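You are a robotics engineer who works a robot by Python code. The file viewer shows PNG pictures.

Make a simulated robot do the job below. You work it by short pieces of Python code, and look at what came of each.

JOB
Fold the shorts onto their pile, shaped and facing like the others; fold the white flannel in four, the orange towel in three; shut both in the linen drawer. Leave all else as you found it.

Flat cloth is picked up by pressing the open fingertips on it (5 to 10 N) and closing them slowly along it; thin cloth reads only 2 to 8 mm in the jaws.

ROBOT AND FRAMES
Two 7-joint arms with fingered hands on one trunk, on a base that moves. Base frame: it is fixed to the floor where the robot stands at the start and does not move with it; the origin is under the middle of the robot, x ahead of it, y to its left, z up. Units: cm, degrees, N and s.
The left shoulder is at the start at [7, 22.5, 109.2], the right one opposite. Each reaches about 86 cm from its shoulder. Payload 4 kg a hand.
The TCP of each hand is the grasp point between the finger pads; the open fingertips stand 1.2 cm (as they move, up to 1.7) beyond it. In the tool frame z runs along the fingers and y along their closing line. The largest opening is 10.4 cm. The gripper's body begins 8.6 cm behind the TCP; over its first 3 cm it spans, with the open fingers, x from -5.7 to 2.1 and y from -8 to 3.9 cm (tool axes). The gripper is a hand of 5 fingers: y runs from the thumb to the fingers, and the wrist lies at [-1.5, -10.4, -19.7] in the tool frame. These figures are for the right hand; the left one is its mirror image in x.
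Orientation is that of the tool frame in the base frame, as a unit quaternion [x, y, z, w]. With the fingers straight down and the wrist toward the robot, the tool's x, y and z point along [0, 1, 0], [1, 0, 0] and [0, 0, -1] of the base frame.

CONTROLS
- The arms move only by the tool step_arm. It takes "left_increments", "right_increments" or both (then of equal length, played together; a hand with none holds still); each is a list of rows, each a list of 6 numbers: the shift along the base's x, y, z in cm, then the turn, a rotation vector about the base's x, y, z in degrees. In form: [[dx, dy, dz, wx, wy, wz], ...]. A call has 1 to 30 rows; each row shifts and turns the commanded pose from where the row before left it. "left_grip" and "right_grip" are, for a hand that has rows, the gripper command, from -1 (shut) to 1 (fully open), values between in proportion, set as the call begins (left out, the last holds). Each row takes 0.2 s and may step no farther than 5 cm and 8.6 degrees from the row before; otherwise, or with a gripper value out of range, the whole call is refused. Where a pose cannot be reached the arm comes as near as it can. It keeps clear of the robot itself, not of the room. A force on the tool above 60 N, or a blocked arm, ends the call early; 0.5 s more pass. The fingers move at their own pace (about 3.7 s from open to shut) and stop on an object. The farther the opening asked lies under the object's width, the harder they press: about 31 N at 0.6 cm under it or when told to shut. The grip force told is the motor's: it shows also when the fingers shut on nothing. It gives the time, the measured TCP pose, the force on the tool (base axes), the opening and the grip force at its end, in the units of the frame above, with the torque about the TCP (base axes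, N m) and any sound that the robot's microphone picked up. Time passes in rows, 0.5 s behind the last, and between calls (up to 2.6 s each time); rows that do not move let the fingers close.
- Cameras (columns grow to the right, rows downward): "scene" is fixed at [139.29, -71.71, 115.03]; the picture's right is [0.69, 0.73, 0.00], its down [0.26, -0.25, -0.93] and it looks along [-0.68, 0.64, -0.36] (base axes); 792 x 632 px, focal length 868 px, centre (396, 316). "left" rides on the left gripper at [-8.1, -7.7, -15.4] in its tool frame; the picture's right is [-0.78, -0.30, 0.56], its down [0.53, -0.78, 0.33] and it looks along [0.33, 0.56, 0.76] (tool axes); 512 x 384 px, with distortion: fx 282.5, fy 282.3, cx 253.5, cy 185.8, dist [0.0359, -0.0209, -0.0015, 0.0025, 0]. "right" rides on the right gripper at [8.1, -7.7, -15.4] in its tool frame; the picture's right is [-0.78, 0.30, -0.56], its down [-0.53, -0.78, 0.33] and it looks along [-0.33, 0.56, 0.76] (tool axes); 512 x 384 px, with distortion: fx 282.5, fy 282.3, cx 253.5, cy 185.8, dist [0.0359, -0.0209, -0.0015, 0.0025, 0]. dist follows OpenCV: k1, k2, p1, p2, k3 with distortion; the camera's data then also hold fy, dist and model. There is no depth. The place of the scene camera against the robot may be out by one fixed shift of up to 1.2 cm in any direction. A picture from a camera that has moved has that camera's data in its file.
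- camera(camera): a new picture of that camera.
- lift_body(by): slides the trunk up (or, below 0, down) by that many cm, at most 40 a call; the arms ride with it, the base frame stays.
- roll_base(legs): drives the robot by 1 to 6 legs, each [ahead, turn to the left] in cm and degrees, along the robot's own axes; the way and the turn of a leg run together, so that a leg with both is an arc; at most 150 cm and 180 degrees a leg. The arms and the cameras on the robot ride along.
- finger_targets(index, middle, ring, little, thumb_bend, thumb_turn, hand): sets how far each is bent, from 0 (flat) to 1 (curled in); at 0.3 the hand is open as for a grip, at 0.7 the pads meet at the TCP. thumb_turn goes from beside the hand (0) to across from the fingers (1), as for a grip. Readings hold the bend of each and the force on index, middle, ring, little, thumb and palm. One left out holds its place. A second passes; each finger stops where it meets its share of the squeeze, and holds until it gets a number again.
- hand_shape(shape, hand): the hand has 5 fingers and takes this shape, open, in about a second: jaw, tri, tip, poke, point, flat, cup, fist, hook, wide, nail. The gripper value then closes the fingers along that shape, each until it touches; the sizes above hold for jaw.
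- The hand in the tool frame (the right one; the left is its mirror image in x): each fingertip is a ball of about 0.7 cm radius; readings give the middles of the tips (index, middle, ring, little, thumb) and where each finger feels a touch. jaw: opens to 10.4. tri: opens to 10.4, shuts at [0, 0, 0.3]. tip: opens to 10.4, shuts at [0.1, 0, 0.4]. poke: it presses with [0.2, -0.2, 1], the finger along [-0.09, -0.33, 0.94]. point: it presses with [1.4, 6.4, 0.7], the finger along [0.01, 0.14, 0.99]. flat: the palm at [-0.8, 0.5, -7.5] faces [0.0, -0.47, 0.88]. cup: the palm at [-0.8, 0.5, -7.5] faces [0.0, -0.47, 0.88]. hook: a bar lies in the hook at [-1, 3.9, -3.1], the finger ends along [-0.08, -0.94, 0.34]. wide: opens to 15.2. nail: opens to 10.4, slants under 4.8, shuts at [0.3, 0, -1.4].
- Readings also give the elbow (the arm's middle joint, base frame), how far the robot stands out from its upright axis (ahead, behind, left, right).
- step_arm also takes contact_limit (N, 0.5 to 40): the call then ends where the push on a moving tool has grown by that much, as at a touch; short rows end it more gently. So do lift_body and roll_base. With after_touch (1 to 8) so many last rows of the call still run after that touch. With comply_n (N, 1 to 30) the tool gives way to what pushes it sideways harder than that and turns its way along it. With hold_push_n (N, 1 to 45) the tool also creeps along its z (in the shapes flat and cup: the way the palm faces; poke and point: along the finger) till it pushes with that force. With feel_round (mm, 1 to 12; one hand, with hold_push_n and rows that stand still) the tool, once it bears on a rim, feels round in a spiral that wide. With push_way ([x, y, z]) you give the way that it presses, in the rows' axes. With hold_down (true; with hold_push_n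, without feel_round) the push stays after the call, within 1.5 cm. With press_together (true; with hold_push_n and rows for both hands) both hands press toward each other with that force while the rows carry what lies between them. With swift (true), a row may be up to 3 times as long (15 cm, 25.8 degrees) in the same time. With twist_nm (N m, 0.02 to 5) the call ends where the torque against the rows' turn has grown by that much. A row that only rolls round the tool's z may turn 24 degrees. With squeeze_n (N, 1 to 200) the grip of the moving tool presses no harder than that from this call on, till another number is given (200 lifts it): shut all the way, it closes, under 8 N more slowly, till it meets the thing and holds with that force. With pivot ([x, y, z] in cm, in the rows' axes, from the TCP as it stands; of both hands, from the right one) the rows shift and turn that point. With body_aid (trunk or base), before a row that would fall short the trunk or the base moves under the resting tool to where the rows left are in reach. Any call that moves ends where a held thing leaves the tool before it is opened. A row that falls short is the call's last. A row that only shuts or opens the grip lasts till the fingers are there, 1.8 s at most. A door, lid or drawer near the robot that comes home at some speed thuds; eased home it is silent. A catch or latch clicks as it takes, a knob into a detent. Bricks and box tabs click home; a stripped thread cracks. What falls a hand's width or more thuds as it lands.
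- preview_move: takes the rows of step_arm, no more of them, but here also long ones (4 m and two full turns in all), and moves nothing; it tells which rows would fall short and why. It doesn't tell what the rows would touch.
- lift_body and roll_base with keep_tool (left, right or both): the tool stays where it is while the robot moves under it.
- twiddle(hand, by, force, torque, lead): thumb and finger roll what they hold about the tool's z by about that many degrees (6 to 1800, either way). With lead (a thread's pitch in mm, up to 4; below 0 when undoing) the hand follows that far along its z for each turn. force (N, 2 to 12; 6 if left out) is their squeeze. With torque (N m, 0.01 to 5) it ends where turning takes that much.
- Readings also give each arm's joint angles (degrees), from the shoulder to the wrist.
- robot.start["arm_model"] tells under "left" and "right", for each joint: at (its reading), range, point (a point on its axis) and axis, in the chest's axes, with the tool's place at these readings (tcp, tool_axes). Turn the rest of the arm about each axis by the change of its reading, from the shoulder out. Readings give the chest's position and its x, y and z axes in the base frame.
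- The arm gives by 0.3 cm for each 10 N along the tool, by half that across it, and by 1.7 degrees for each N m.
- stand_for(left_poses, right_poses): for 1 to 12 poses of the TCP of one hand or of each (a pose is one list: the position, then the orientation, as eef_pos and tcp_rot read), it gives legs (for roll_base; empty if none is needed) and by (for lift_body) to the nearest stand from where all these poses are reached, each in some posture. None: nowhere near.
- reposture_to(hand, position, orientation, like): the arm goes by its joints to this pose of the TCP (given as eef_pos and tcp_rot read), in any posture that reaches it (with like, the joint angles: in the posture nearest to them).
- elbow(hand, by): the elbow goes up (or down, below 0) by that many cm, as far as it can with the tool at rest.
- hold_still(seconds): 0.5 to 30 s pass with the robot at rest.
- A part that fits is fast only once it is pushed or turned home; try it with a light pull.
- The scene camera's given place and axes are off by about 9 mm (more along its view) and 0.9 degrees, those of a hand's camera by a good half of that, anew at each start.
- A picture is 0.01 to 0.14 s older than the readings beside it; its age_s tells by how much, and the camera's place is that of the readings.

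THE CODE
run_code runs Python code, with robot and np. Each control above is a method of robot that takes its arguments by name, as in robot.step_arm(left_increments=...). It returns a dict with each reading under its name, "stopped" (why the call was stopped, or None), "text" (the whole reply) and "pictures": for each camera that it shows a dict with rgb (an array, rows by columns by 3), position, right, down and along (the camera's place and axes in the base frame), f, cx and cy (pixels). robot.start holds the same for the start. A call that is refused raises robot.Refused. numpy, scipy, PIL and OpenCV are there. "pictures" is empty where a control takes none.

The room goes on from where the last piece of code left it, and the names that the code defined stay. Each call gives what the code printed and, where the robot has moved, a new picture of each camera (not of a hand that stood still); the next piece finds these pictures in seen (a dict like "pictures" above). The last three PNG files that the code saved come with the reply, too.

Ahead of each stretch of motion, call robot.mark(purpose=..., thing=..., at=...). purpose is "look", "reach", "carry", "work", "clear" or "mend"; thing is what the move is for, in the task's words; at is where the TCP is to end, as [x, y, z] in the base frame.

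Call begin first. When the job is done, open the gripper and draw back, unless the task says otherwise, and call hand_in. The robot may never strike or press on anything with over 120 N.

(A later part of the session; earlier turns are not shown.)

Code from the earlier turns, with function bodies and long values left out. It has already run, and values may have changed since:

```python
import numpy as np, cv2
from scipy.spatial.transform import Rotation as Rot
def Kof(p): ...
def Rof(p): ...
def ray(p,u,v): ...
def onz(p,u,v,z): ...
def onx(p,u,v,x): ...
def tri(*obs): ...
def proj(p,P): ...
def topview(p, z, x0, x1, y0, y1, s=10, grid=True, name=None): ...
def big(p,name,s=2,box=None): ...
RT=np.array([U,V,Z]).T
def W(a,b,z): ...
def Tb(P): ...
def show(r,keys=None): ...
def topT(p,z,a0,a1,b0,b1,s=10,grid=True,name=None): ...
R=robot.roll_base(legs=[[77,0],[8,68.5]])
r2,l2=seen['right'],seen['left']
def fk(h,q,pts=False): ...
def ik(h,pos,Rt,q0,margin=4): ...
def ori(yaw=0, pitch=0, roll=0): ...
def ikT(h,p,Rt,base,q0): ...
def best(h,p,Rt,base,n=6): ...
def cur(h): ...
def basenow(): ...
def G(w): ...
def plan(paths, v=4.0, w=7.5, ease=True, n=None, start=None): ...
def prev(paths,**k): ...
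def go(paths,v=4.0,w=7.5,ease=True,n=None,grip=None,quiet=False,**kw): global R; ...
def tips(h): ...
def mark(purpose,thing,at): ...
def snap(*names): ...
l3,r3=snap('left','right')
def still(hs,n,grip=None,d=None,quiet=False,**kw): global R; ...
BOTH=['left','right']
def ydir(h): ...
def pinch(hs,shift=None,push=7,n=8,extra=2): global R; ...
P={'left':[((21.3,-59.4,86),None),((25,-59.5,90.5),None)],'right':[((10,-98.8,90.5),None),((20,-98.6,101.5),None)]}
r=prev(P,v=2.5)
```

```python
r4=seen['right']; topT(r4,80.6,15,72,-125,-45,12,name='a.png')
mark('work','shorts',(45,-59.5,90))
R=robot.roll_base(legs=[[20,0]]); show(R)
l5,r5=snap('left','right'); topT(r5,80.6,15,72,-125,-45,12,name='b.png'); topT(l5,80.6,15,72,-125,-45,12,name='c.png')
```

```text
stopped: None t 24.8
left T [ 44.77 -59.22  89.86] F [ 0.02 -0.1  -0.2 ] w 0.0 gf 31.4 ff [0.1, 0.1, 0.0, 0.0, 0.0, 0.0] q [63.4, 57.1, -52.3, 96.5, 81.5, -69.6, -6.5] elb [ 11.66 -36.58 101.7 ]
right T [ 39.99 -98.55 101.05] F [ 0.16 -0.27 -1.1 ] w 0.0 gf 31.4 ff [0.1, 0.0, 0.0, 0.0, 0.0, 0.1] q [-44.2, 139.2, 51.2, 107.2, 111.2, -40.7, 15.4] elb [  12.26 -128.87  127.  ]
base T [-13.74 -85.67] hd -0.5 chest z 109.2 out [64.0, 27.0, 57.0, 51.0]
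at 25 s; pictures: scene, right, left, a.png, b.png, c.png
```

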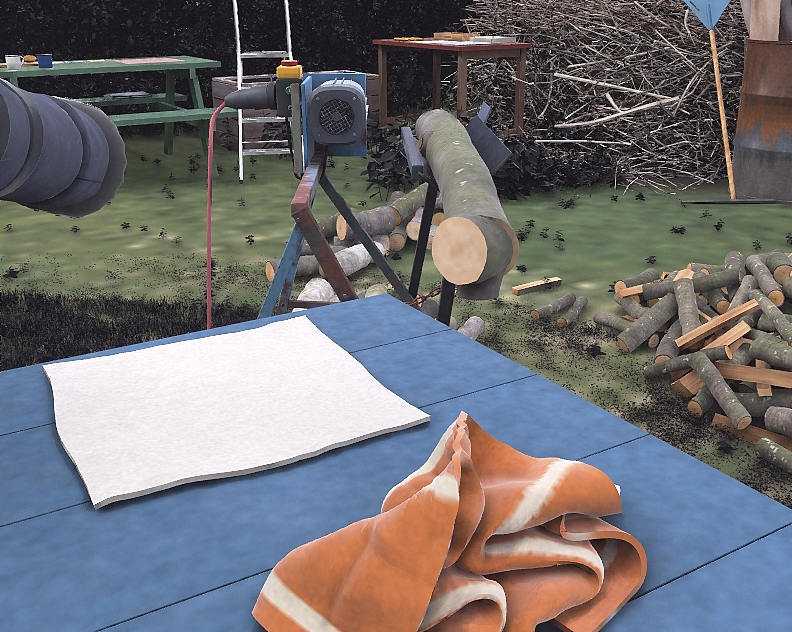

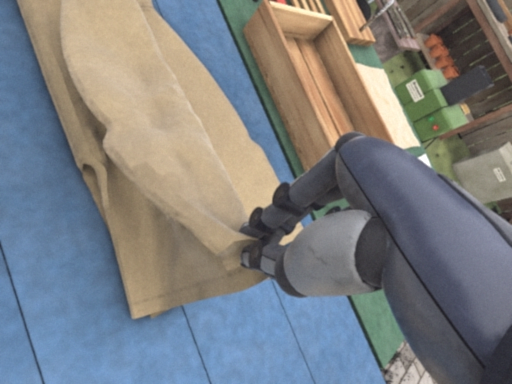

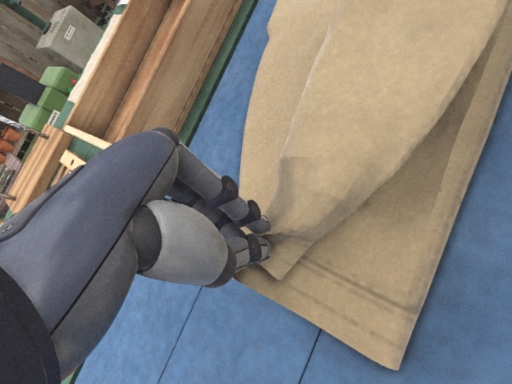

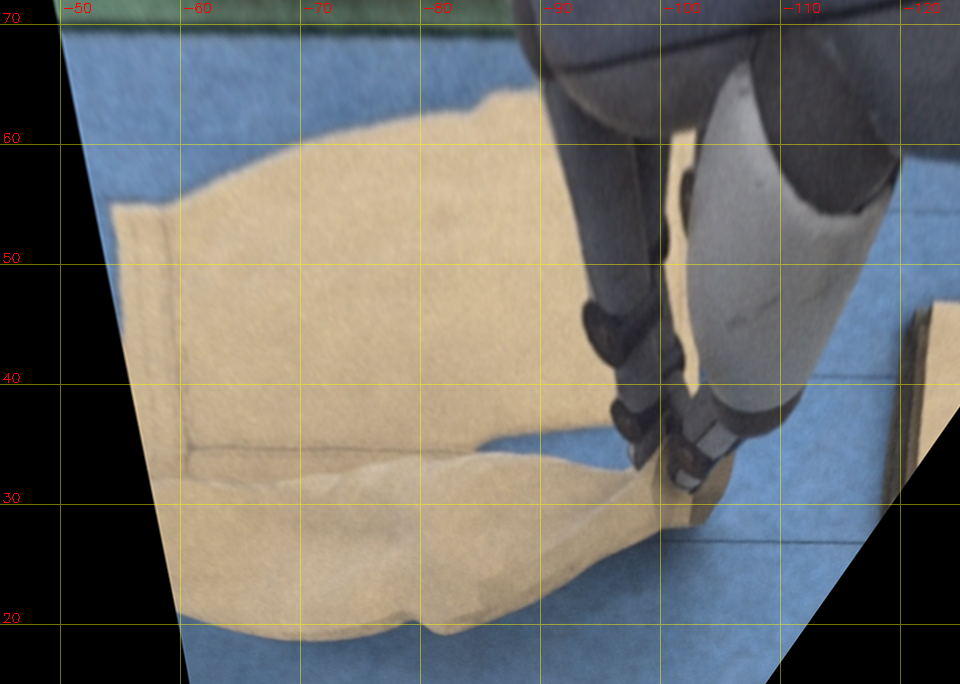

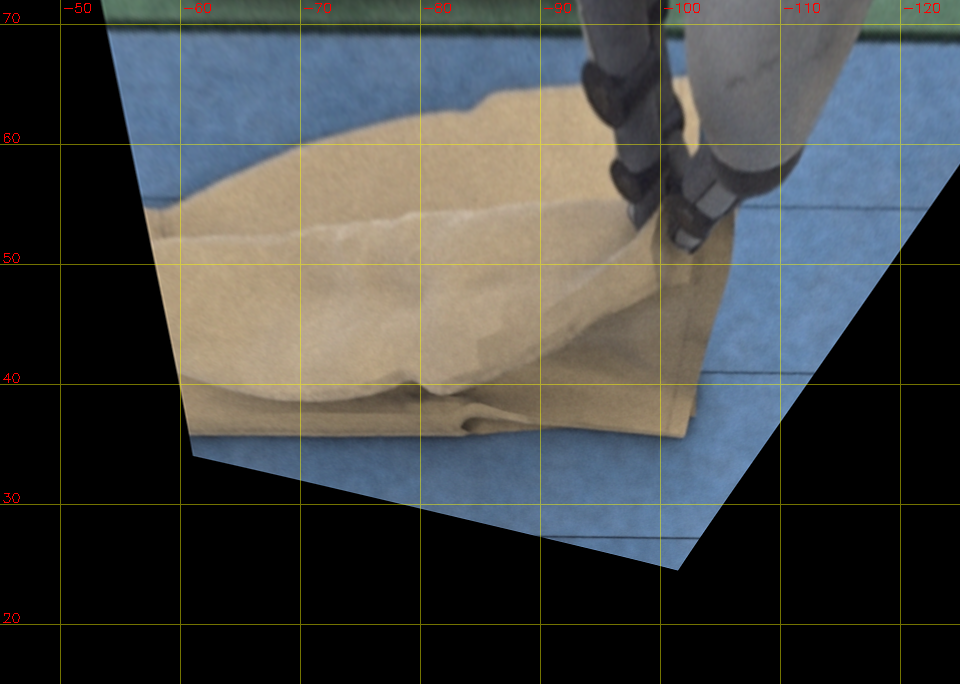

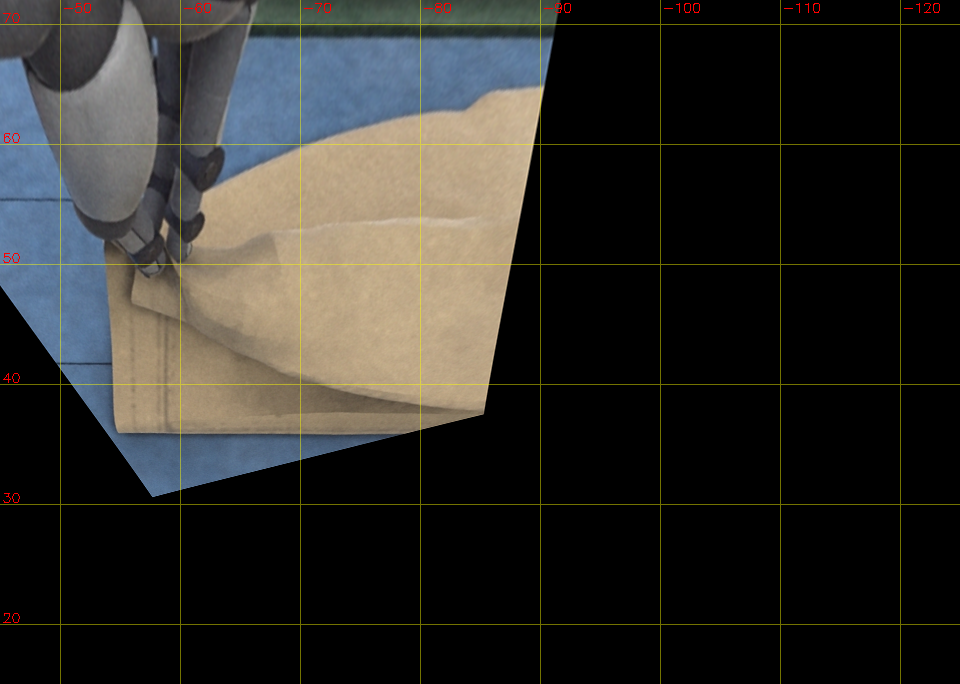

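```python
def Rb(d): return Rot.from_euler('y',d,degrees=True).as_matrix()
def Ra(d): return Rot.from_euler('x',d,degrees=True).as_matrix()
def Rz(d): return Rot.from_euler('z',d,degrees=True).as_matrix()
def maxrot(h,p,yaw,base,q0):
    q=np.array(q0,float); last=None
    for d in range(0,131,10):
        q,e=ikT(h,p,Rb(d)@ori(yaw),base,q)
        if e>0.3: break
        last=(d,q.round())
    return last
for A,cz in [(-13.7,109.2),(-13.7,120),(-13.7,130),(-6,109.2),(-6,120),(-6,130)]:
    base=(A,-85.7,-0.5,cz); print(base)
    for h,p,yaw in [('left',(40,-59.5,92),-40),('left',(48,-59.5,86),-40),('right',(40,-98.5,101),40),('right',(52,-98.5,95),40),('right',(61,-98.5,86),40)]:
        print('  ',h,p,maxrot(h,p,yaw,base,R[h+'_joint angles']),maxrot(h,p,yaw*1.75,base,R[h+'_joint angles']))
big(l5,'a.png',2.5); big(r5,'b.png',2.5)
```

```text
(-13.7, -85.7, -0.5, 109.2)
   left (40, -59.5, 92) (60, array([  89.,   32.,  -91.,   42.,  121., -111.,  -12.])) (50, array([  90.,   32.,  -98.,   37.,  137., -111.,  -42.]))
   left (48, -59.5, 86) (40, array([  80.,   23.,  -61.,   29.,   88., -101.,  -26.])) (30, array([  84.,   16.,  -60.,    8.,   94., -106.,  -66.]))
   right (40, -98.5, 101) (20, array([-59., 143.,  66.,  88., 125., -64.,   6.])) (10, array([-62., 141.,  68.,  86., 137., -63., -32.]))
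   right (52, -98.5, 95) None None
   right (61, -98.5, 86) None None
(-13.7, -85.7, -0.5, 120)
   left (40, -59.5, 92) (60, array([  72.,   26.,  -65.,   34.,   95., -111.,  -18.])) (50, array([  74.,   25.,  -76.,   25.,  115., -111.,  -51.]))
   left (48, -59.5, 86) (30, array([ 67.,  30., -61.,  44.,  87., -83., -26.])) (20, array([ 67.,  26., -56.,  32.,  94., -89., -65.]))
   right (40, -98.5, 101) (10, array([-61., 141.,  53., 102., 109., -39.,  14.])) (0, array([-62., 139.,  52.,  99., 132., -37., -38.]))
   right (52, -98.5, 95) None None
   right (61, -98.5, 86) None None
(-13.7, -85.7, -0.5, 130)
   left (40, -59.5, 92) (50, array([ 63.,  29., -65.,  39.,  92., -95., -23.])) (40, array([ 63.,  26., -61.,  28.,  99., -99., -59.]))
   left (48, -59.5, 86) (30, array([ 64.,  18., -60.,  17.,  86., -75., -43.])) (10, array([ 56.,  27., -53.,  33.,  93., -74., -75.]))
   right (40, -98.5, 101) None None
   right (52, -98.5, 95) None None
   right (61, -98.5, 86) None None
(-6, -85.7, -0.5, 109.2)
   left (40, -59.5, 92) (80, array([  97.,   35., -122.,   55.,  149., -111.,   -7.])) (70, array([  95.,   37., -121.,   54.,  159., -111.,  -34.]))
   left (48, -59.5, 86) (60, array([  79.,   29.,  -77.,   37.,  107., -111.,  -15.])) (50, array([  81.,   28.,  -87.,   31.,  126., -111.,  -46.]))
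   right (40, -98.5, 101) (40, array([-57., 143.,  62.,  91., 140., -75.,   9.])) (30, array([-62., 139.,  66.,  90., 147., -73., -24.]))
   right (52, -98.5, 95) (0, array([-55., 143.,  51.,  99., 108., -35.,  13.])) (0, array([-62., 143.,  57.,  87., 138., -46., -42.]))
   right (61, -98.5, 86) None None
(-6, -85.7, -0.5, 120)
   left (40, -59.5, 92) (80, array([  77.,   33., -102.,   44.,  130., -111.,  -11.])) (70, array([  77.,   33., -107.,   41.,  146., -111.,  -41.]))
   left (48, -59.5, 86) (60, array([  71.,   16.,  -67.,   12.,   91., -106.,  -32.])) (40, array([  64.,   29.,  -61.,   36.,  101., -102.,  -53.]))
   right (40, -98.5, 101) (30, array([-62., 140.,  55., 103., 125., -53.,  10.])) (20, array([-62., 138.,  52., 101., 143., -50., -34.]))
   right (52, -98.5, 95) None None
   right (61, -98.5, 86) None None
(-6, -85.7, -0.5, 130)
   left (40, -59.5, 92) (80, array([  68.,   15., -130.,   11.,  151., -111.,  -31.])) (60, array([  58.,   29.,  -67.,   34.,  109., -109.,  -47.]))
   left (48, -59.5, 86) (50, array([ 63.,  17., -65.,  13.,  89., -90., -38.])) (30, array([ 56.,  28., -59.,  35.,  97., -87., -64.]))
   right (40, -98.5, 101) (10, array([-61., 143.,  37., 117.,  76., -22.,  46.])) (0, array([-62., 141.,  35., 114., 123., -13., -31.]))
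   right (52, -98.5, 95) None None
   right (61, -98.5, 86) None None
at 25 s; pictures: a.png, b.png
```

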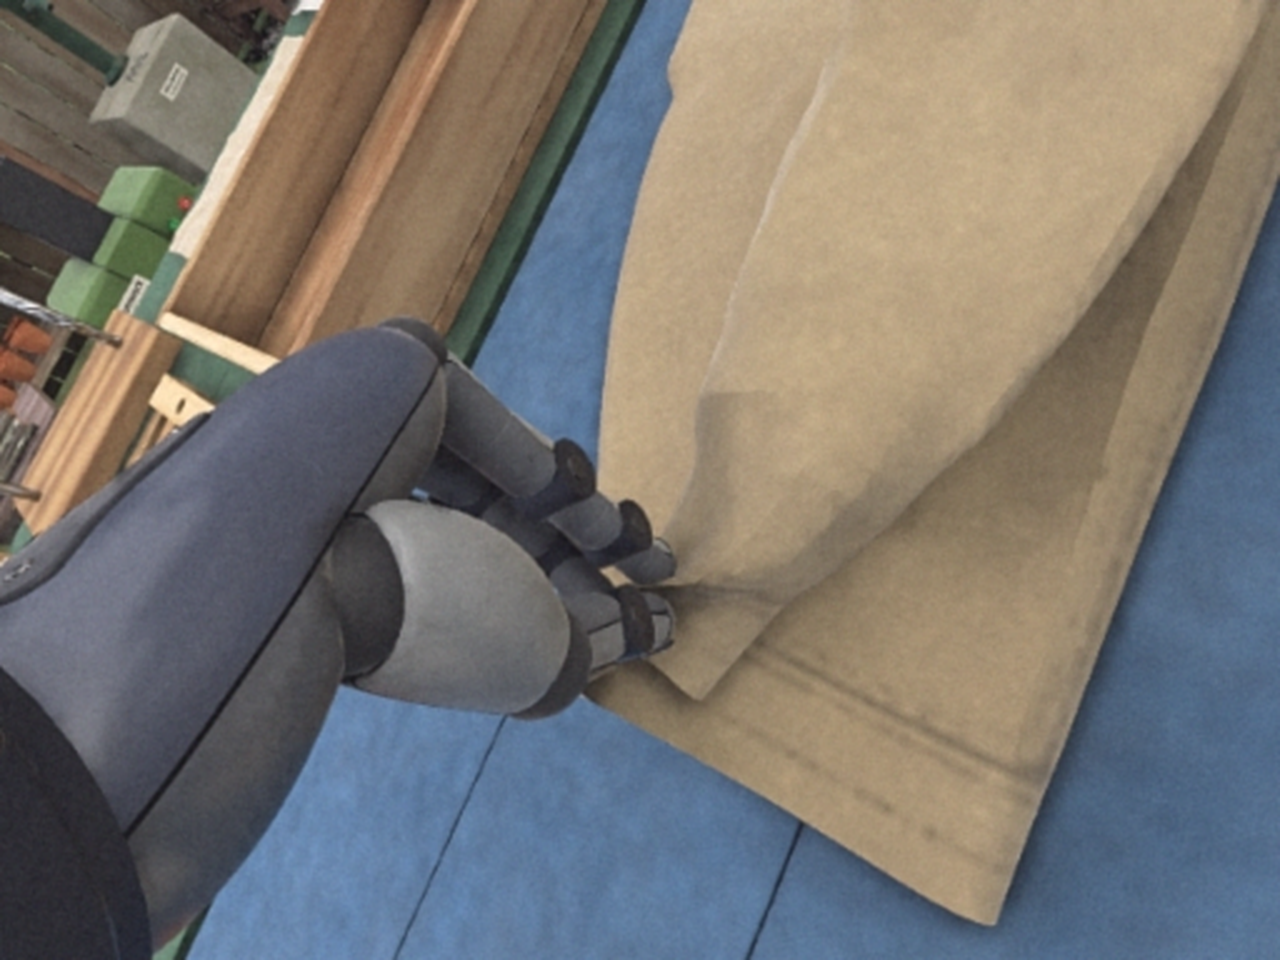

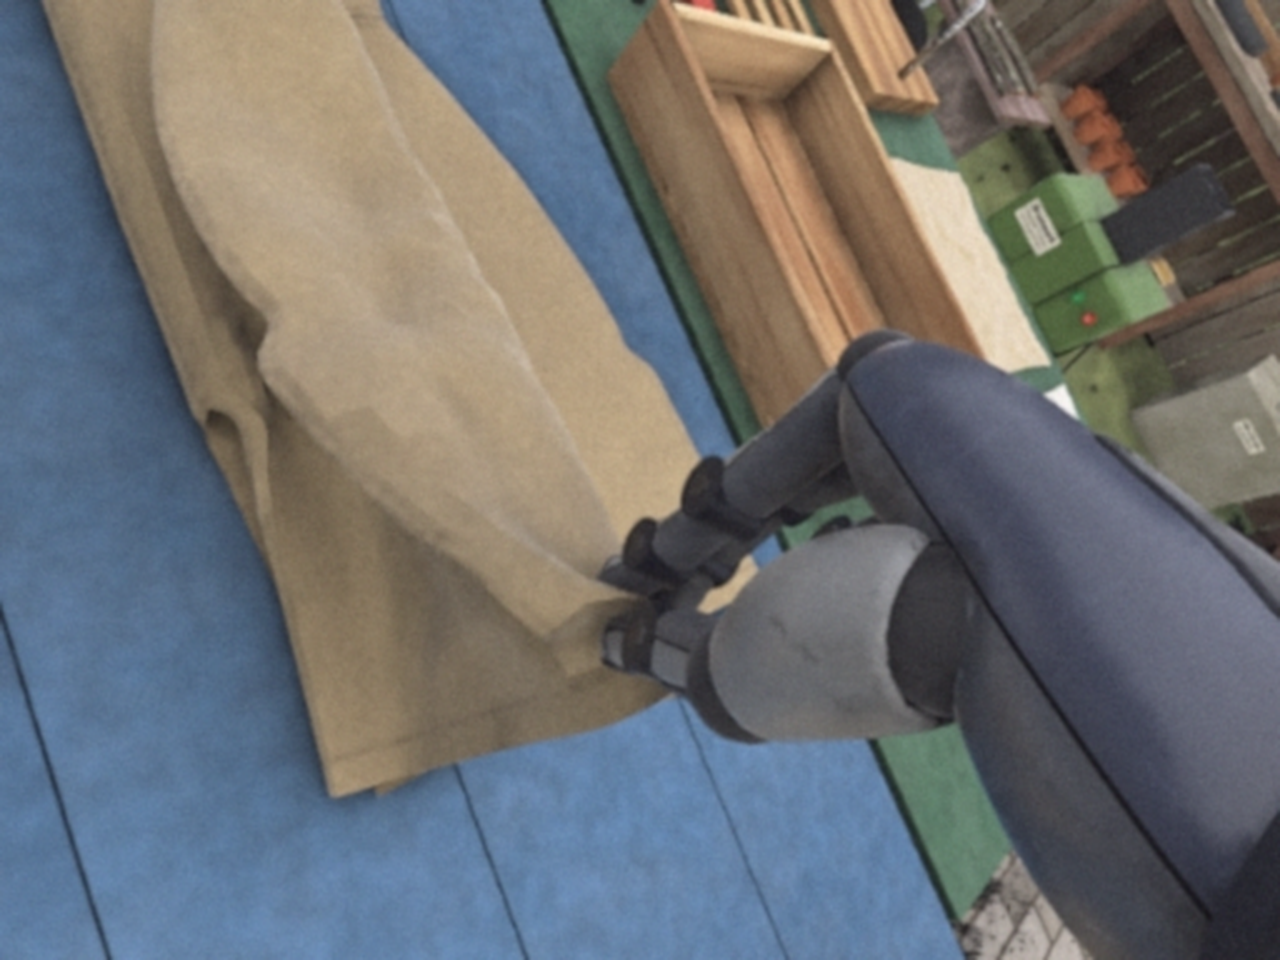

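```python
mark('work','shorts',(47.5,-59.3,86.5))
R=robot.roll_base(legs=[[7,0]],keep_tool='left'); show(R)
P={'left':[((46.5,-59.2,88.5),Rb(35)@ori(-40)),((47.8,-59.2,86.5),Rb(60)@ori(-40))],'right':[((52,-98.7,97),ori(35)),((56,-98.8,92.5),ori(30))]}
r=prev(P,v=2.5,w=6)
if 'every row is in reach' in r['text']: go(P,v=2.5,w=6)
```

```text
stopped: None t 27.0
left T [ 44.77 -59.23  89.93] F [ 1.04 -1.52 -0.1 ] w 0.0 gf 30.6 ff [0.0, 0.0, 0.0, 0.0, 0.1, 0.1] q [57.8, 67.8, -50.1, 112.4, 82.8, -66.6, 0.4] elb [ 13.45 -33.44 102.9 ]
right T [ 46.94 -98.61 101.16] F [-0.06 -0.22 -1.2 ] w 0.0 gf 31.0 ff [0.0, 0.0, 0.0, 0.1, 0.0, 0.1] q [-44.2, 139.1, 51.2, 107.2, 111.3, -40.8, 15.3] elb [  19.32 -128.9   127.  ]
base T [ -6.63 -85.58] hd -0.40000000000000036 chest z 109.2 out [59.0, 27.0, 60.0, 51.0]
12 rows: every row is in reach
left fingertips at the last pose, as now bent (base frame): [[101.7, -74.1, 86.5], [102.7, -72.8, 85.3], [103.6, -71.6, 84.9], [105.4, -71.0, 84.6], [101.7, -72.7, 87.0]]
right fingertips at the last pose, as now bent (base frame): [[102.1, -113.1, 92.1], [102.9, -114.6, 91.9], [102.4, -116.5, 92.8], [103.5, -117.8, 93.7], [101.2, -114.3, 92.1]]
stopped: None t 30.0
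left T [ 47.87 -59.25  86.49] F [-0.32 -0.89 -1.6 ] w 0.0 gf 30.7 ff [0.0, 0.0, 0.1, 0.1, 0.0, 0.1] q [75.9, 27.4, -63.6, 36.2, 95.2, -115.6, -14.7] elb [ 30.35 -49.98 102.7 ]
right T [ 56.05 -98.83  92.48] F [-0.45  0.21 -0.2 ] w 0.0 gf 31.0 ff [0.0, 0.0, 0.1, 0.1, 0.0, 0.0] q [-61.3, 146.6, 52.7, 92.0, 97.7, -35.4, 26.8] elb [  25.93 -125.35  121.8 ]
base T [ -6.63 -85.58] hd -0.40000000000000036 chest z 109.19 out [73.0, 27.0, 43.0, 47.0]
at 30 s; pictures: scene, right, left
```

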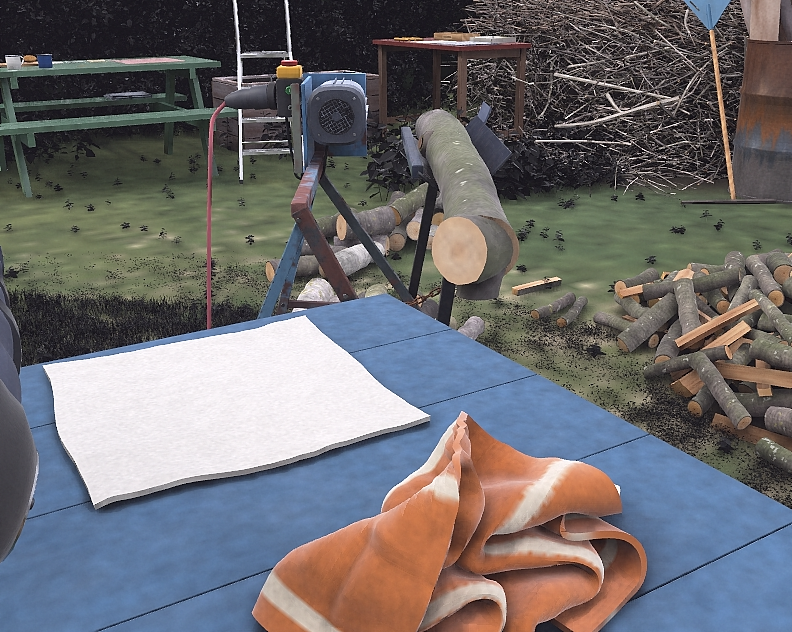

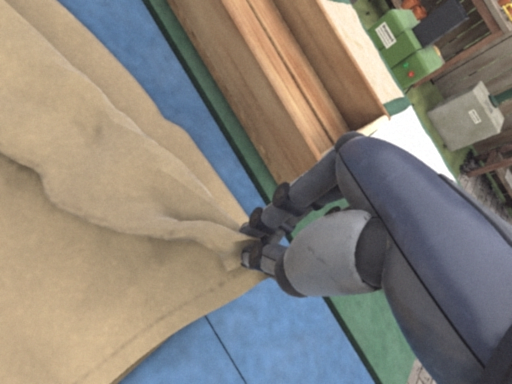

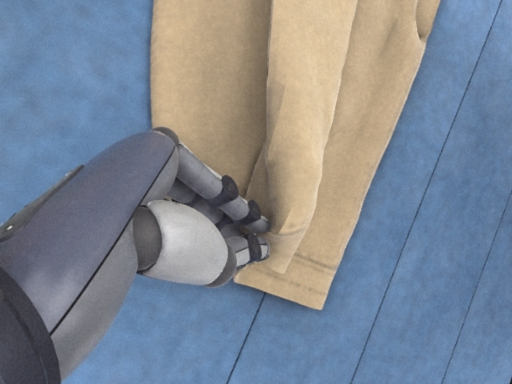

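```python
mark('clear','shorts',(54,-62,92))
P={'left':[((49,-59,86),Rb(52)@ori(-40)),((54,-57.5,85),Rb(28)@ori(-40)),((56,-58,87),Rb(12)@ori(-40)),((50,-62,93),ori(-30))]}
r=prev(P,v=1.5,w=5)
if 'every row is in reach' in r['text']: go(P,v=1.5,w=5,grip={'left':3.5})
l6,r6=snap('left','right'); big(l6,'a.png',2.2); big(r6,'b.png',2.2); topT(l6,81.5,25,72,-110,-45,14,name='c.png')
```

```text
18 rows: every row is in reach
left fingertips at the last pose, as now bent (base frame): [[103.6, -77.3, 92.6], [105.0, -75.8, 92.6], [105.7, -74.5, 93.0], [106.8, -73.6, 94.2], [103.1, -75.9, 92.6]]
stopped: None t 34.6
left T [ 50.01 -61.96  93.08] F [-0.61  0.48 -1.  ] w 3.65 gf 0.1 ff [0.0, 0.1, 0.0, 0.0, 0.1, 0.0] q [68.4, 57.8, -55.5, 105.7, 74.7, -72.2, 13.8] elb [ 19.09 -36.44 103.3 ]
right T [ 56.04 -98.78  92.49] F [-0.69  0.36 -0.4 ] w 0.0 gf 31.0 ff [0.1, 0.0, 0.0, 0.1, 0.1, 0.0] q [-61.3, 146.7, 52.7, 92.0, 97.6, -35.3, 26.9] elb [  25.93 -125.35  121.8 ]
base T [ -6.63 -85.58] hd -0.40000000000000036 chest z 109.25 out [68.0, 27.0, 57.0, 47.0]
at 35 s; pictures: scene, left, a.png, b.png, c.png
```

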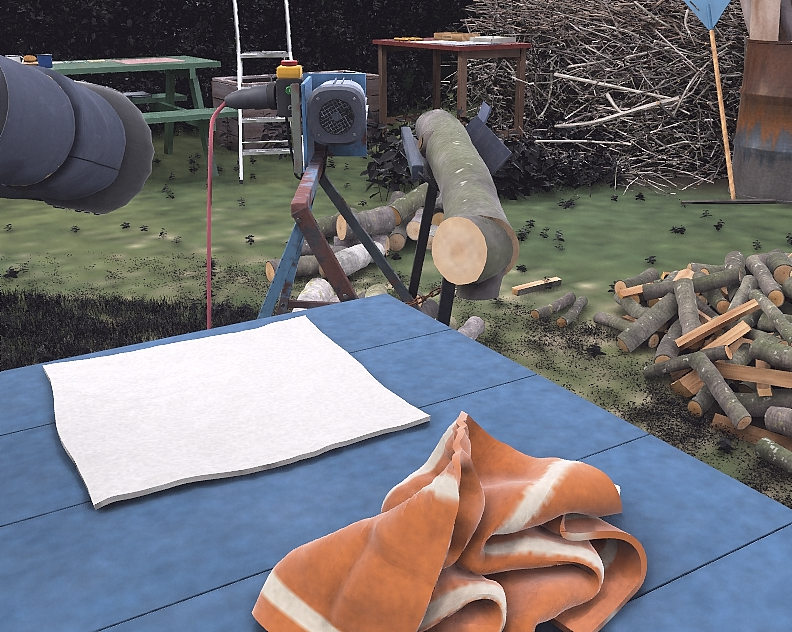

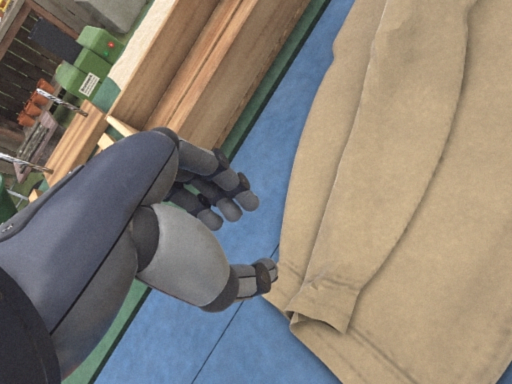

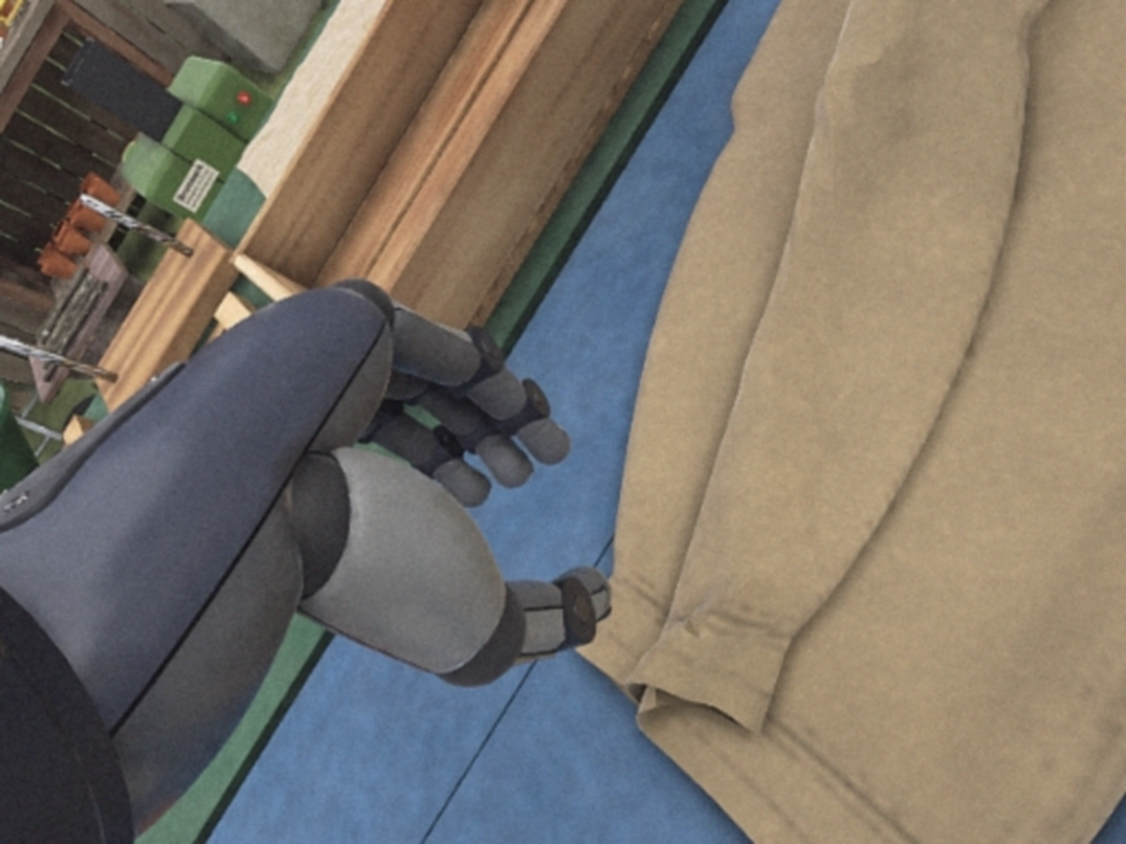

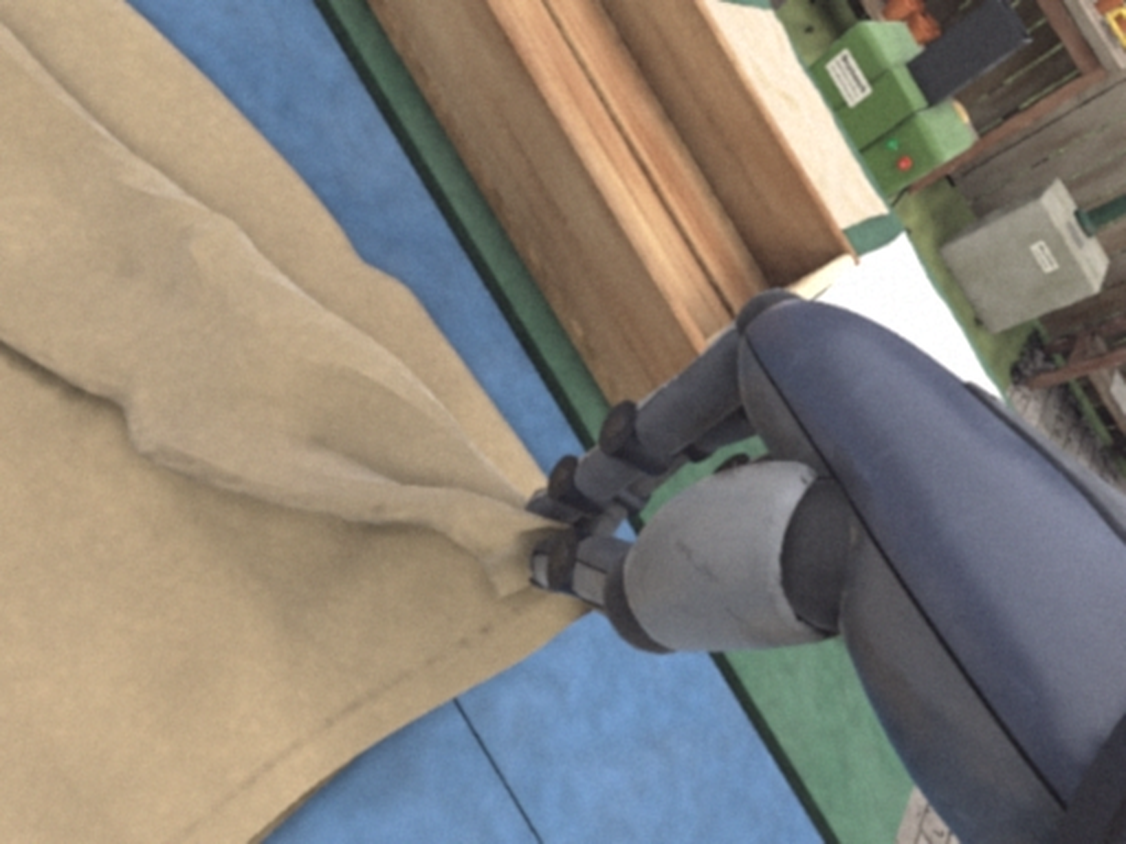

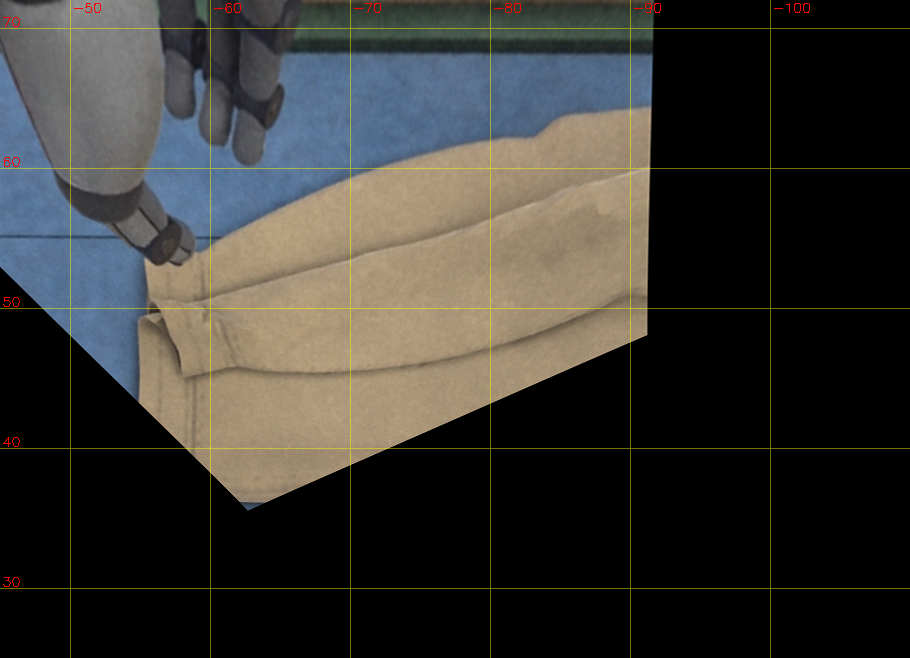

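```python
for n,a,b in [('notch concave',(470,11),(57,184)),('notch convex',(477,0),(62,202))]:
    x,e=tri((l6,*a),(r6,*b)); print(n,Tb(x),e)
# flap free edge: match by epipolar geometry
eL=np.array([(1045,0),(1030,30),(1022,120),(1012,220),(985,310),(950,390),(890,505)])/2.2
eR=np.array([(0,340),(60,378),(125,405),(135,445),(180,472),(260,500),(350,520),(430,525),(480,560)])/2.2
cL=np.array([(850,0),(822,90),(800,180),(770,310),(735,390)])/2.2
cR=np.array([(0,20),(80,105),(150,172),(235,225),(290,285),(370,345),(450,430),(520,500)])/2.2
def curve3(pa,A,pb,B):
    from scipy.interpolate import interp1d
    Bd=interp1d(np.arange(len(B)),B,axis=0)(np.linspace(0,len(B)-1,200))
    for a in A:
        o=min([tri((pa,*a),(pb,*b)) for b in Bd],key=lambda t:t[1][0]); print('  ',Tb(o[0]),o[1])
print('edge');curve3(l6,eL,r6,eR);print('crease');curve3(l6,cL,r6,cR)
for uv in eR: print([Tb(onz(r6,*uv,z))[:2] for z in (82,84,86,88)])
```

```text
notch concave [ 49.83 -87.97  83.67] [0.05, 0.05]
notch convex [ 49.7  -89.27  83.5 ] [0.24, 0.24]
edge
   [ 50.84 -90.93  81.78] [0.0, 0.0]
   [ 51.4  -90.93  80.12] [0.01, 0.01]
   [ 49.19 -85.67  81.02] [0.01, 0.01]
   [ 48.15 -82.44  78.76] [0.14, 0.14]
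   [ 48.49 -80.27  73.9 ] [0.3, 0.3]
   [ 49.15 -77.61  68.08] [0.24, 0.24]
   [ 51.85 -72.03  52.02] [0.0, 0.0]
crease
   [ 57.45 -88.03  84.94] [0.01, 0.01]
   [ 57.85 -85.25  82.45] [0.0, 0.0]
   [ 56.12 -80.35  82.47] [0.0, 0.0]
   [ 52.87 -73.28  84.04] [0.0, 0.0]
   [ 54.76 -70.33  79.23] [0.0, 0.0]
[array([ 47.96, -83.88]), array([ 47.76, -84.79]), array([ 47.56, -85.7 ]), array([ 47.35, -86.61])]
[array([ 48.84, -85.77]), array([ 48.57, -86.53]), array([ 48.3, -87.3]), array([ 48.02, -88.06])]
[array([ 50.07, -87.45]), array([ 49.71, -88.09]), array([ 49.34, -88.72]), array([ 48.97, -89.35])]
[array([ 49.67, -88.94]), array([ 49.33, -89.46]), array([ 49.  , -89.98]), array([ 48.66, -90.5 ])]
[array([ 50.41, -90.49]), array([ 50.02, -90.89]), array([ 49.62, -91.29]), array([ 49.23, -91.69])]
[array([ 52.2 , -92.76]), array([ 51.66, -92.98]), array([ 51.13, -93.21]), array([ 50.6 , -93.43])]
[array([ 54.7 , -95.22]), array([ 53.98, -95.25]), array([ 53.25, -95.28]), array([ 52.53, -95.32])]
[array([ 57.57, -97.25]), array([ 56.62, -97.13]), array([ 55.68, -97.  ]), array([ 54.73, -96.88])]
[array([ 58.73, -99.86]), array([ 57.7 , -99.53]), array([ 56.66, -99.2 ]), array([ 55.62, -98.88])]
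at 35 s; pictures: none, as the robot has not moved
```

```python
for nm,P in [('a',{'right':[((58.5,-98.8,88),ori(25,8)),((60.3,-98.8,83),ori(20,15))]}),
             ('b',{'right':[((58.5,-98.8,88),ori(25,8)),((60.3,-98.8,82.3),ori(20,18)),((65.5,-100.5,82.5),ori(10,28))]})]:
    print(nm); prev(P,v=2)
# crate front wall
for nm,obs in [('crate L top',((l2,144,66),(r5,263,2))),('crate L bot',((l2,166,140),(r5,244,30)))]:
    x,e=tri(*obs); print(nm,Tb(x),e)
for z in (79,80): print(Tb(onz(l2,313,22,z)),Tb(onz(r5,244,30,z)),Tb(onz(l6,230,160,z)),Tb(onz(l6,308,0,z)),Tb(onz(r6,168,0,z)),Tb(onz(r6,272,190,z)))
```

```text
a
7 rows: right hand would fall short: row 4, 5, 6, 7 (row 4: joint 1, 2 at its end (1 is at the shoulder); short by 1.5 cm and 2.0 degrees; another posture of the arm reaches the last pose; with body_aid the robot looks for a place from which the rows are in reach)
right fingertips at the last pose, as now bent (base frame): [[106.5, -114.0, 82.7], [107.1, -115.7, 82.6], [106.0, -117.4, 83.2], [106.7, -119.0, 84.2], [105.5, -115.0, 82.4]]
b
10 rows: right hand would fall short: row 4, 5, 6, 7, 8, 9, 10 (row 4: joint 1, 2 at its end (1 is at the shoulder); short by 1.7 cm and 3.0 degrees; another posture of the arm reaches the last pose; with body_aid the robot looks for a place from which the rows are in reach)
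right fingertips at the last pose, as now bent (base frame): [[111.4, -116.9, 82.3], [111.7, -118.6, 82.2], [110.3, -120.1, 82.5], [110.4, -121.7, 83.7], [110.3, -117.6, 81.7]]
crate L top [ 48.8  -80.3  105.25] [1.73, 1.73]
crate L bot [ 81.66 -53.64  75.42] [1.17, 1.17]
[ 74.83 -98.35  79.  ] [ 75.63 -58.87  79.  ] [ 71.2  -66.05  79.  ] [ 75.22 -94.11  79.  ] [ 74.81 -66.98  79.  ] [ 72.58 -97.82  79.  ]
[ 73.47 -98.15  80.  ] [ 74.39 -59.89  80.  ] [ 70.13 -66.01  80.  ] [ 74.01 -93.12  80.  ] [ 73.78 -67.97  80.  ] [ 71.64 -97.75  80.  ]
at 35 s; pictures: scene
```

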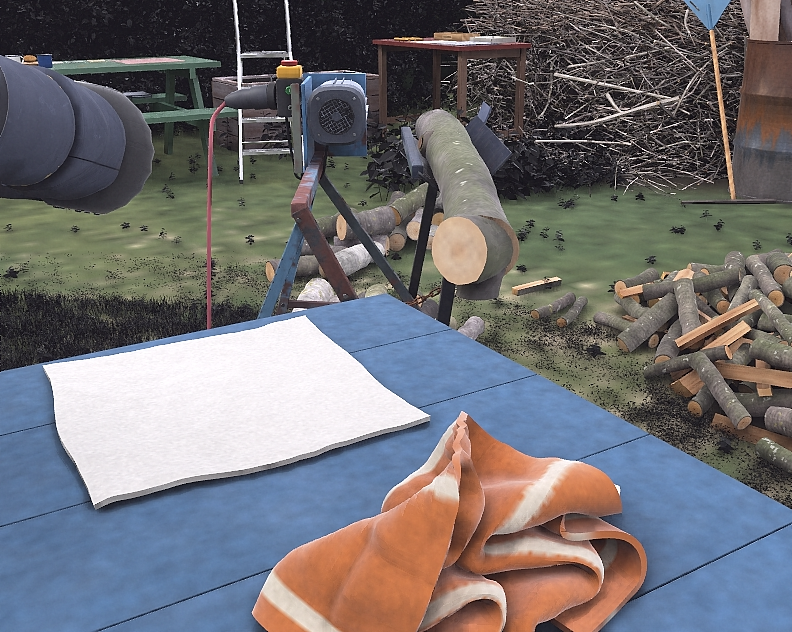

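```python
mark('work','shorts',(59.3,-98.8,88))
P={'right':[((59.3,-98.8,88),ori(22,14))]}
r=prev(P,v=1.5)
if 'every row is in reach' in r['text']:
    go(P,v=1.5)
    mark('clear','shorts',(50,-104,100))
    still(['right'],5,grip={'right':3.5})
    go({'right':[((59,-99.5,92),None),((48,-106,102),ori(25,5))]},v=4)
l7,r7=snap('left','right'); topT(r7,81.2,25,76,-120,-50,13,name='a.png')
```

```text
6 rows: every row is in reach
right fingertips at the last pose, as now bent (base frame): [[105.5, -113.8, 87.7], [106.1, -115.4, 87.5], [105.2, -117.2, 88.2], [105.9, -118.7, 89.2], [104.5, -114.8, 87.4]]
stopped: None t 36.4
left T [ 50.03 -61.96  93.02] F [-0.36 -0.69 -0.2 ] w 3.65 gf 0.1 ff [0.0, 0.0, 0.1, 0.0, 0.0, 0.0] q [68.5, 57.8, -55.4, 105.6, 74.7, -72.3, 13.7] elb [ 19.09 -36.44 103.3 ]
right T [ 59.25 -98.87  87.98] F [-0.38  0.33 -0.5 ] w 0.0 gf 30.5 ff [0.0, 0.0, 0.1, 0.0, 0.1, 0.0] q [-66.3, 146.7, 47.4, 95.9, 50.0, -24.8, 75.0] elb [  26.87 -125.45  119.3 ]
base T [ -6.63 -85.58] hd -0.40000000000000036 chest z 109.16 out [70.0, 27.0, 57.0, 47.0]
stopped: None t 38.2
left T [ 50.03 -61.96  93.02] F [-0.39 -0.59 -0.1 ] w 3.65 gf 0.1 ff [0.0, 0.0, 0.1, 0.0, 0.1, 0.0] q [68.5, 57.8, -55.4, 105.6, 74.7, -72.3, 13.7] elb [ 19.09 -36.44 103.3 ]
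right T [ 59.26 -98.88  87.99] F [-0.22  0.06 -0.3 ] w 3.45 gf 0.1 ff [0.1, 0.0, 0.1, 0.0, 0.1, 0.0] q [-66.4, 146.7, 47.5, 95.9, 50.0, -24.9, 75.0] elb [  26.87 -125.45  119.3 ]
base T [ -6.63 -85.58] hd -0.40000000000000036 chest z 109.16 out [72.0, 27.0, 57.0, 48.0]
stopped: None t 40.2
left T [ 50.04 -61.95  93.01] F [-0.76 -0.26  0.5 ] w 3.65 gf 0.1 ff [0.0, 0.0, 0.1, 0.0, 0.1, 0.1] q [68.4, 57.8, -55.5, 105.6, 74.7, -72.2, 13.7] elb [ 19.09 -36.44 103.3 ]
right T [  48.03 -105.91  101.95] F [-0.41  0.01  0.6 ] w 3.43 gf 0.1 ff [0.0, 0.1, 0.0, 0.0, 0.0, 0.0] q [-37.6, 129.8, 44.5, 112.0, 97.5, -40.6, 31.7] elb [  14.96 -132.89  125.9 ]
base T [ -6.63 -85.58] hd -0.40000000000000036 chest z 109.22 out [63.0, 27.0, 57.0, 55.0]
at 40 s; pictures: scene, right, a.png
```

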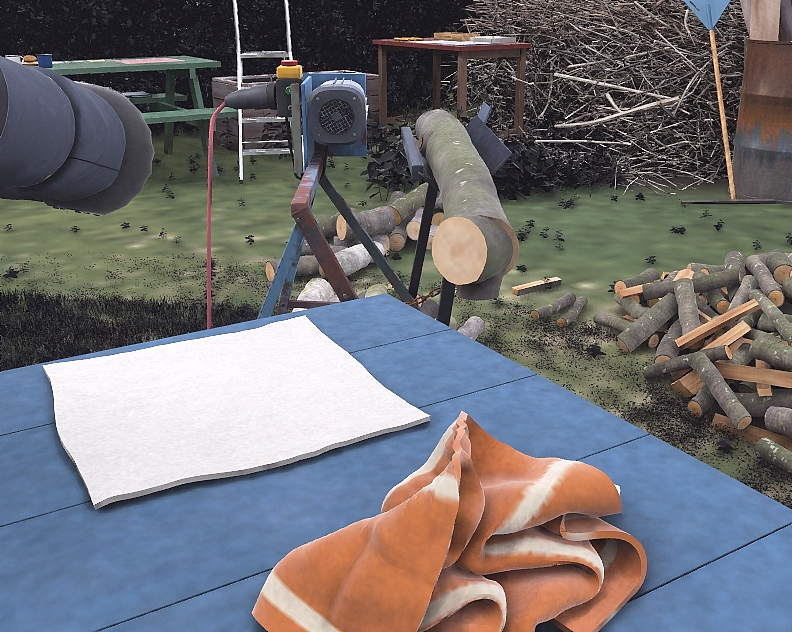

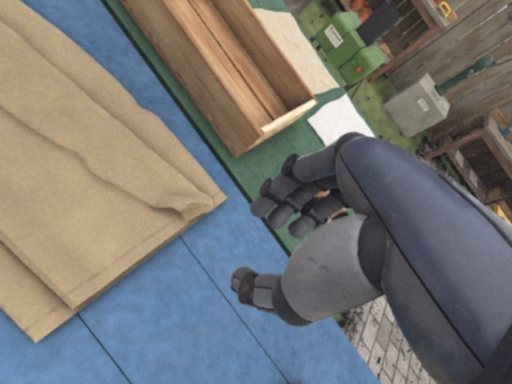

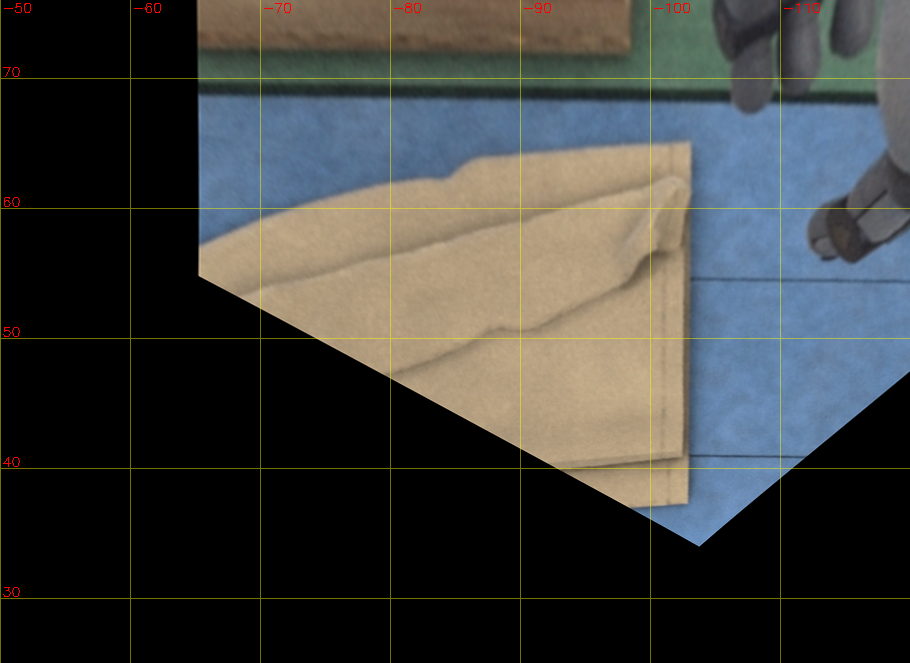

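```python
base=basenow(); print(base)
def toT(p,base):
    return Rz(base[2])@p+np.array([base[0],base[1],base[3]])
q0=np.array(R['right_joint angles'])
for tgt,o in [((46,-100,98),ori(25,5)),((40,-112,104),ori(25,5))]:
    q1,e=ikT('right',tgt,o,base,[60,70,-50,110,70,-70,15]); print(q1.round(),e)
    for s in np.linspace(0,1,9):
        p,Rm,P=fk('right',q0+(q1-q0)*s,True); print('  ',toT(p,base).round(),'elb',toT(P[3],base).round(),'wr',toT(P[5],base).round())
topT(l7,81.2,25,76,-110,-45,13,name='a.png')
```

```text
(np.float64(-6.299957639156236), np.float64(-85.79465387624592), np.float64(-0.41010458708228176), np.float64(109.22))
[ 72.  47. -53. 119.  63. -84.  38.] 0.0005755282831645121
   [  48. -106.  102.] elb [  15. -133.  126.] wr [  38. -112.  121.]
   [  47. -117.  104.] elb [   9. -137.  124.] wr [  35. -120.  122.]
   [  45. -124.  103.] elb [   4. -139.  120.] wr [  32. -126.  121.]
   [  43. -127.  100.] elb [   2. -141.  115.] wr [  31. -130.  119.]
   [  43. -126.   97.] elb [   3. -141.  109.] wr [  31. -130.  115.]
   [  44. -122.   95.] elb [   6. -141.  104.] wr [  32. -127.  113.]
   [  45. -115.   94.] elb [  11. -139.  101.] wr [  34. -122.  113.]
   [  46. -107.   96.] elb [  17. -135.  101.] wr [  36. -115.  114.]
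   [  46. -100.   98.] elb [  23. -131.  103.] wr [  36. -106.  117.]
[ 73.  70. -42. 124.  85. -82.  25.] 0.0003184052959911394
   [  48. -106.  102.] elb [  15. -133.  126.] wr [  38. -112.  121.]
   [  47. -114.  105.] elb [   9. -136.  126.] wr [  35. -118.  123.]
   [  44. -121.  106.] elb [   5. -138.  123.] wr [  32. -123.  124.]
   [  42. -124.  105.] elb [   2. -140.  120.] wr [  29. -127.  124.]
   [  41. -125.  104.] elb [   0. -141.  115.] wr [  28. -128.  122.]
   [  40. -124.  103.] elb [   1. -141.  111.] wr [  28. -128.  121.]
   [  40. -121.  102.] elb [   4. -141.  108.] wr [  28. -126.  121.]
   [  40. -116.  103.] elb [   8. -140.  107.] wr [  29. -123.  121.]
   [  40. -112.  104.] elb [  12. -139.  107.] wr [  30. -118.  123.]
at 40 s; pictures: a.png
```

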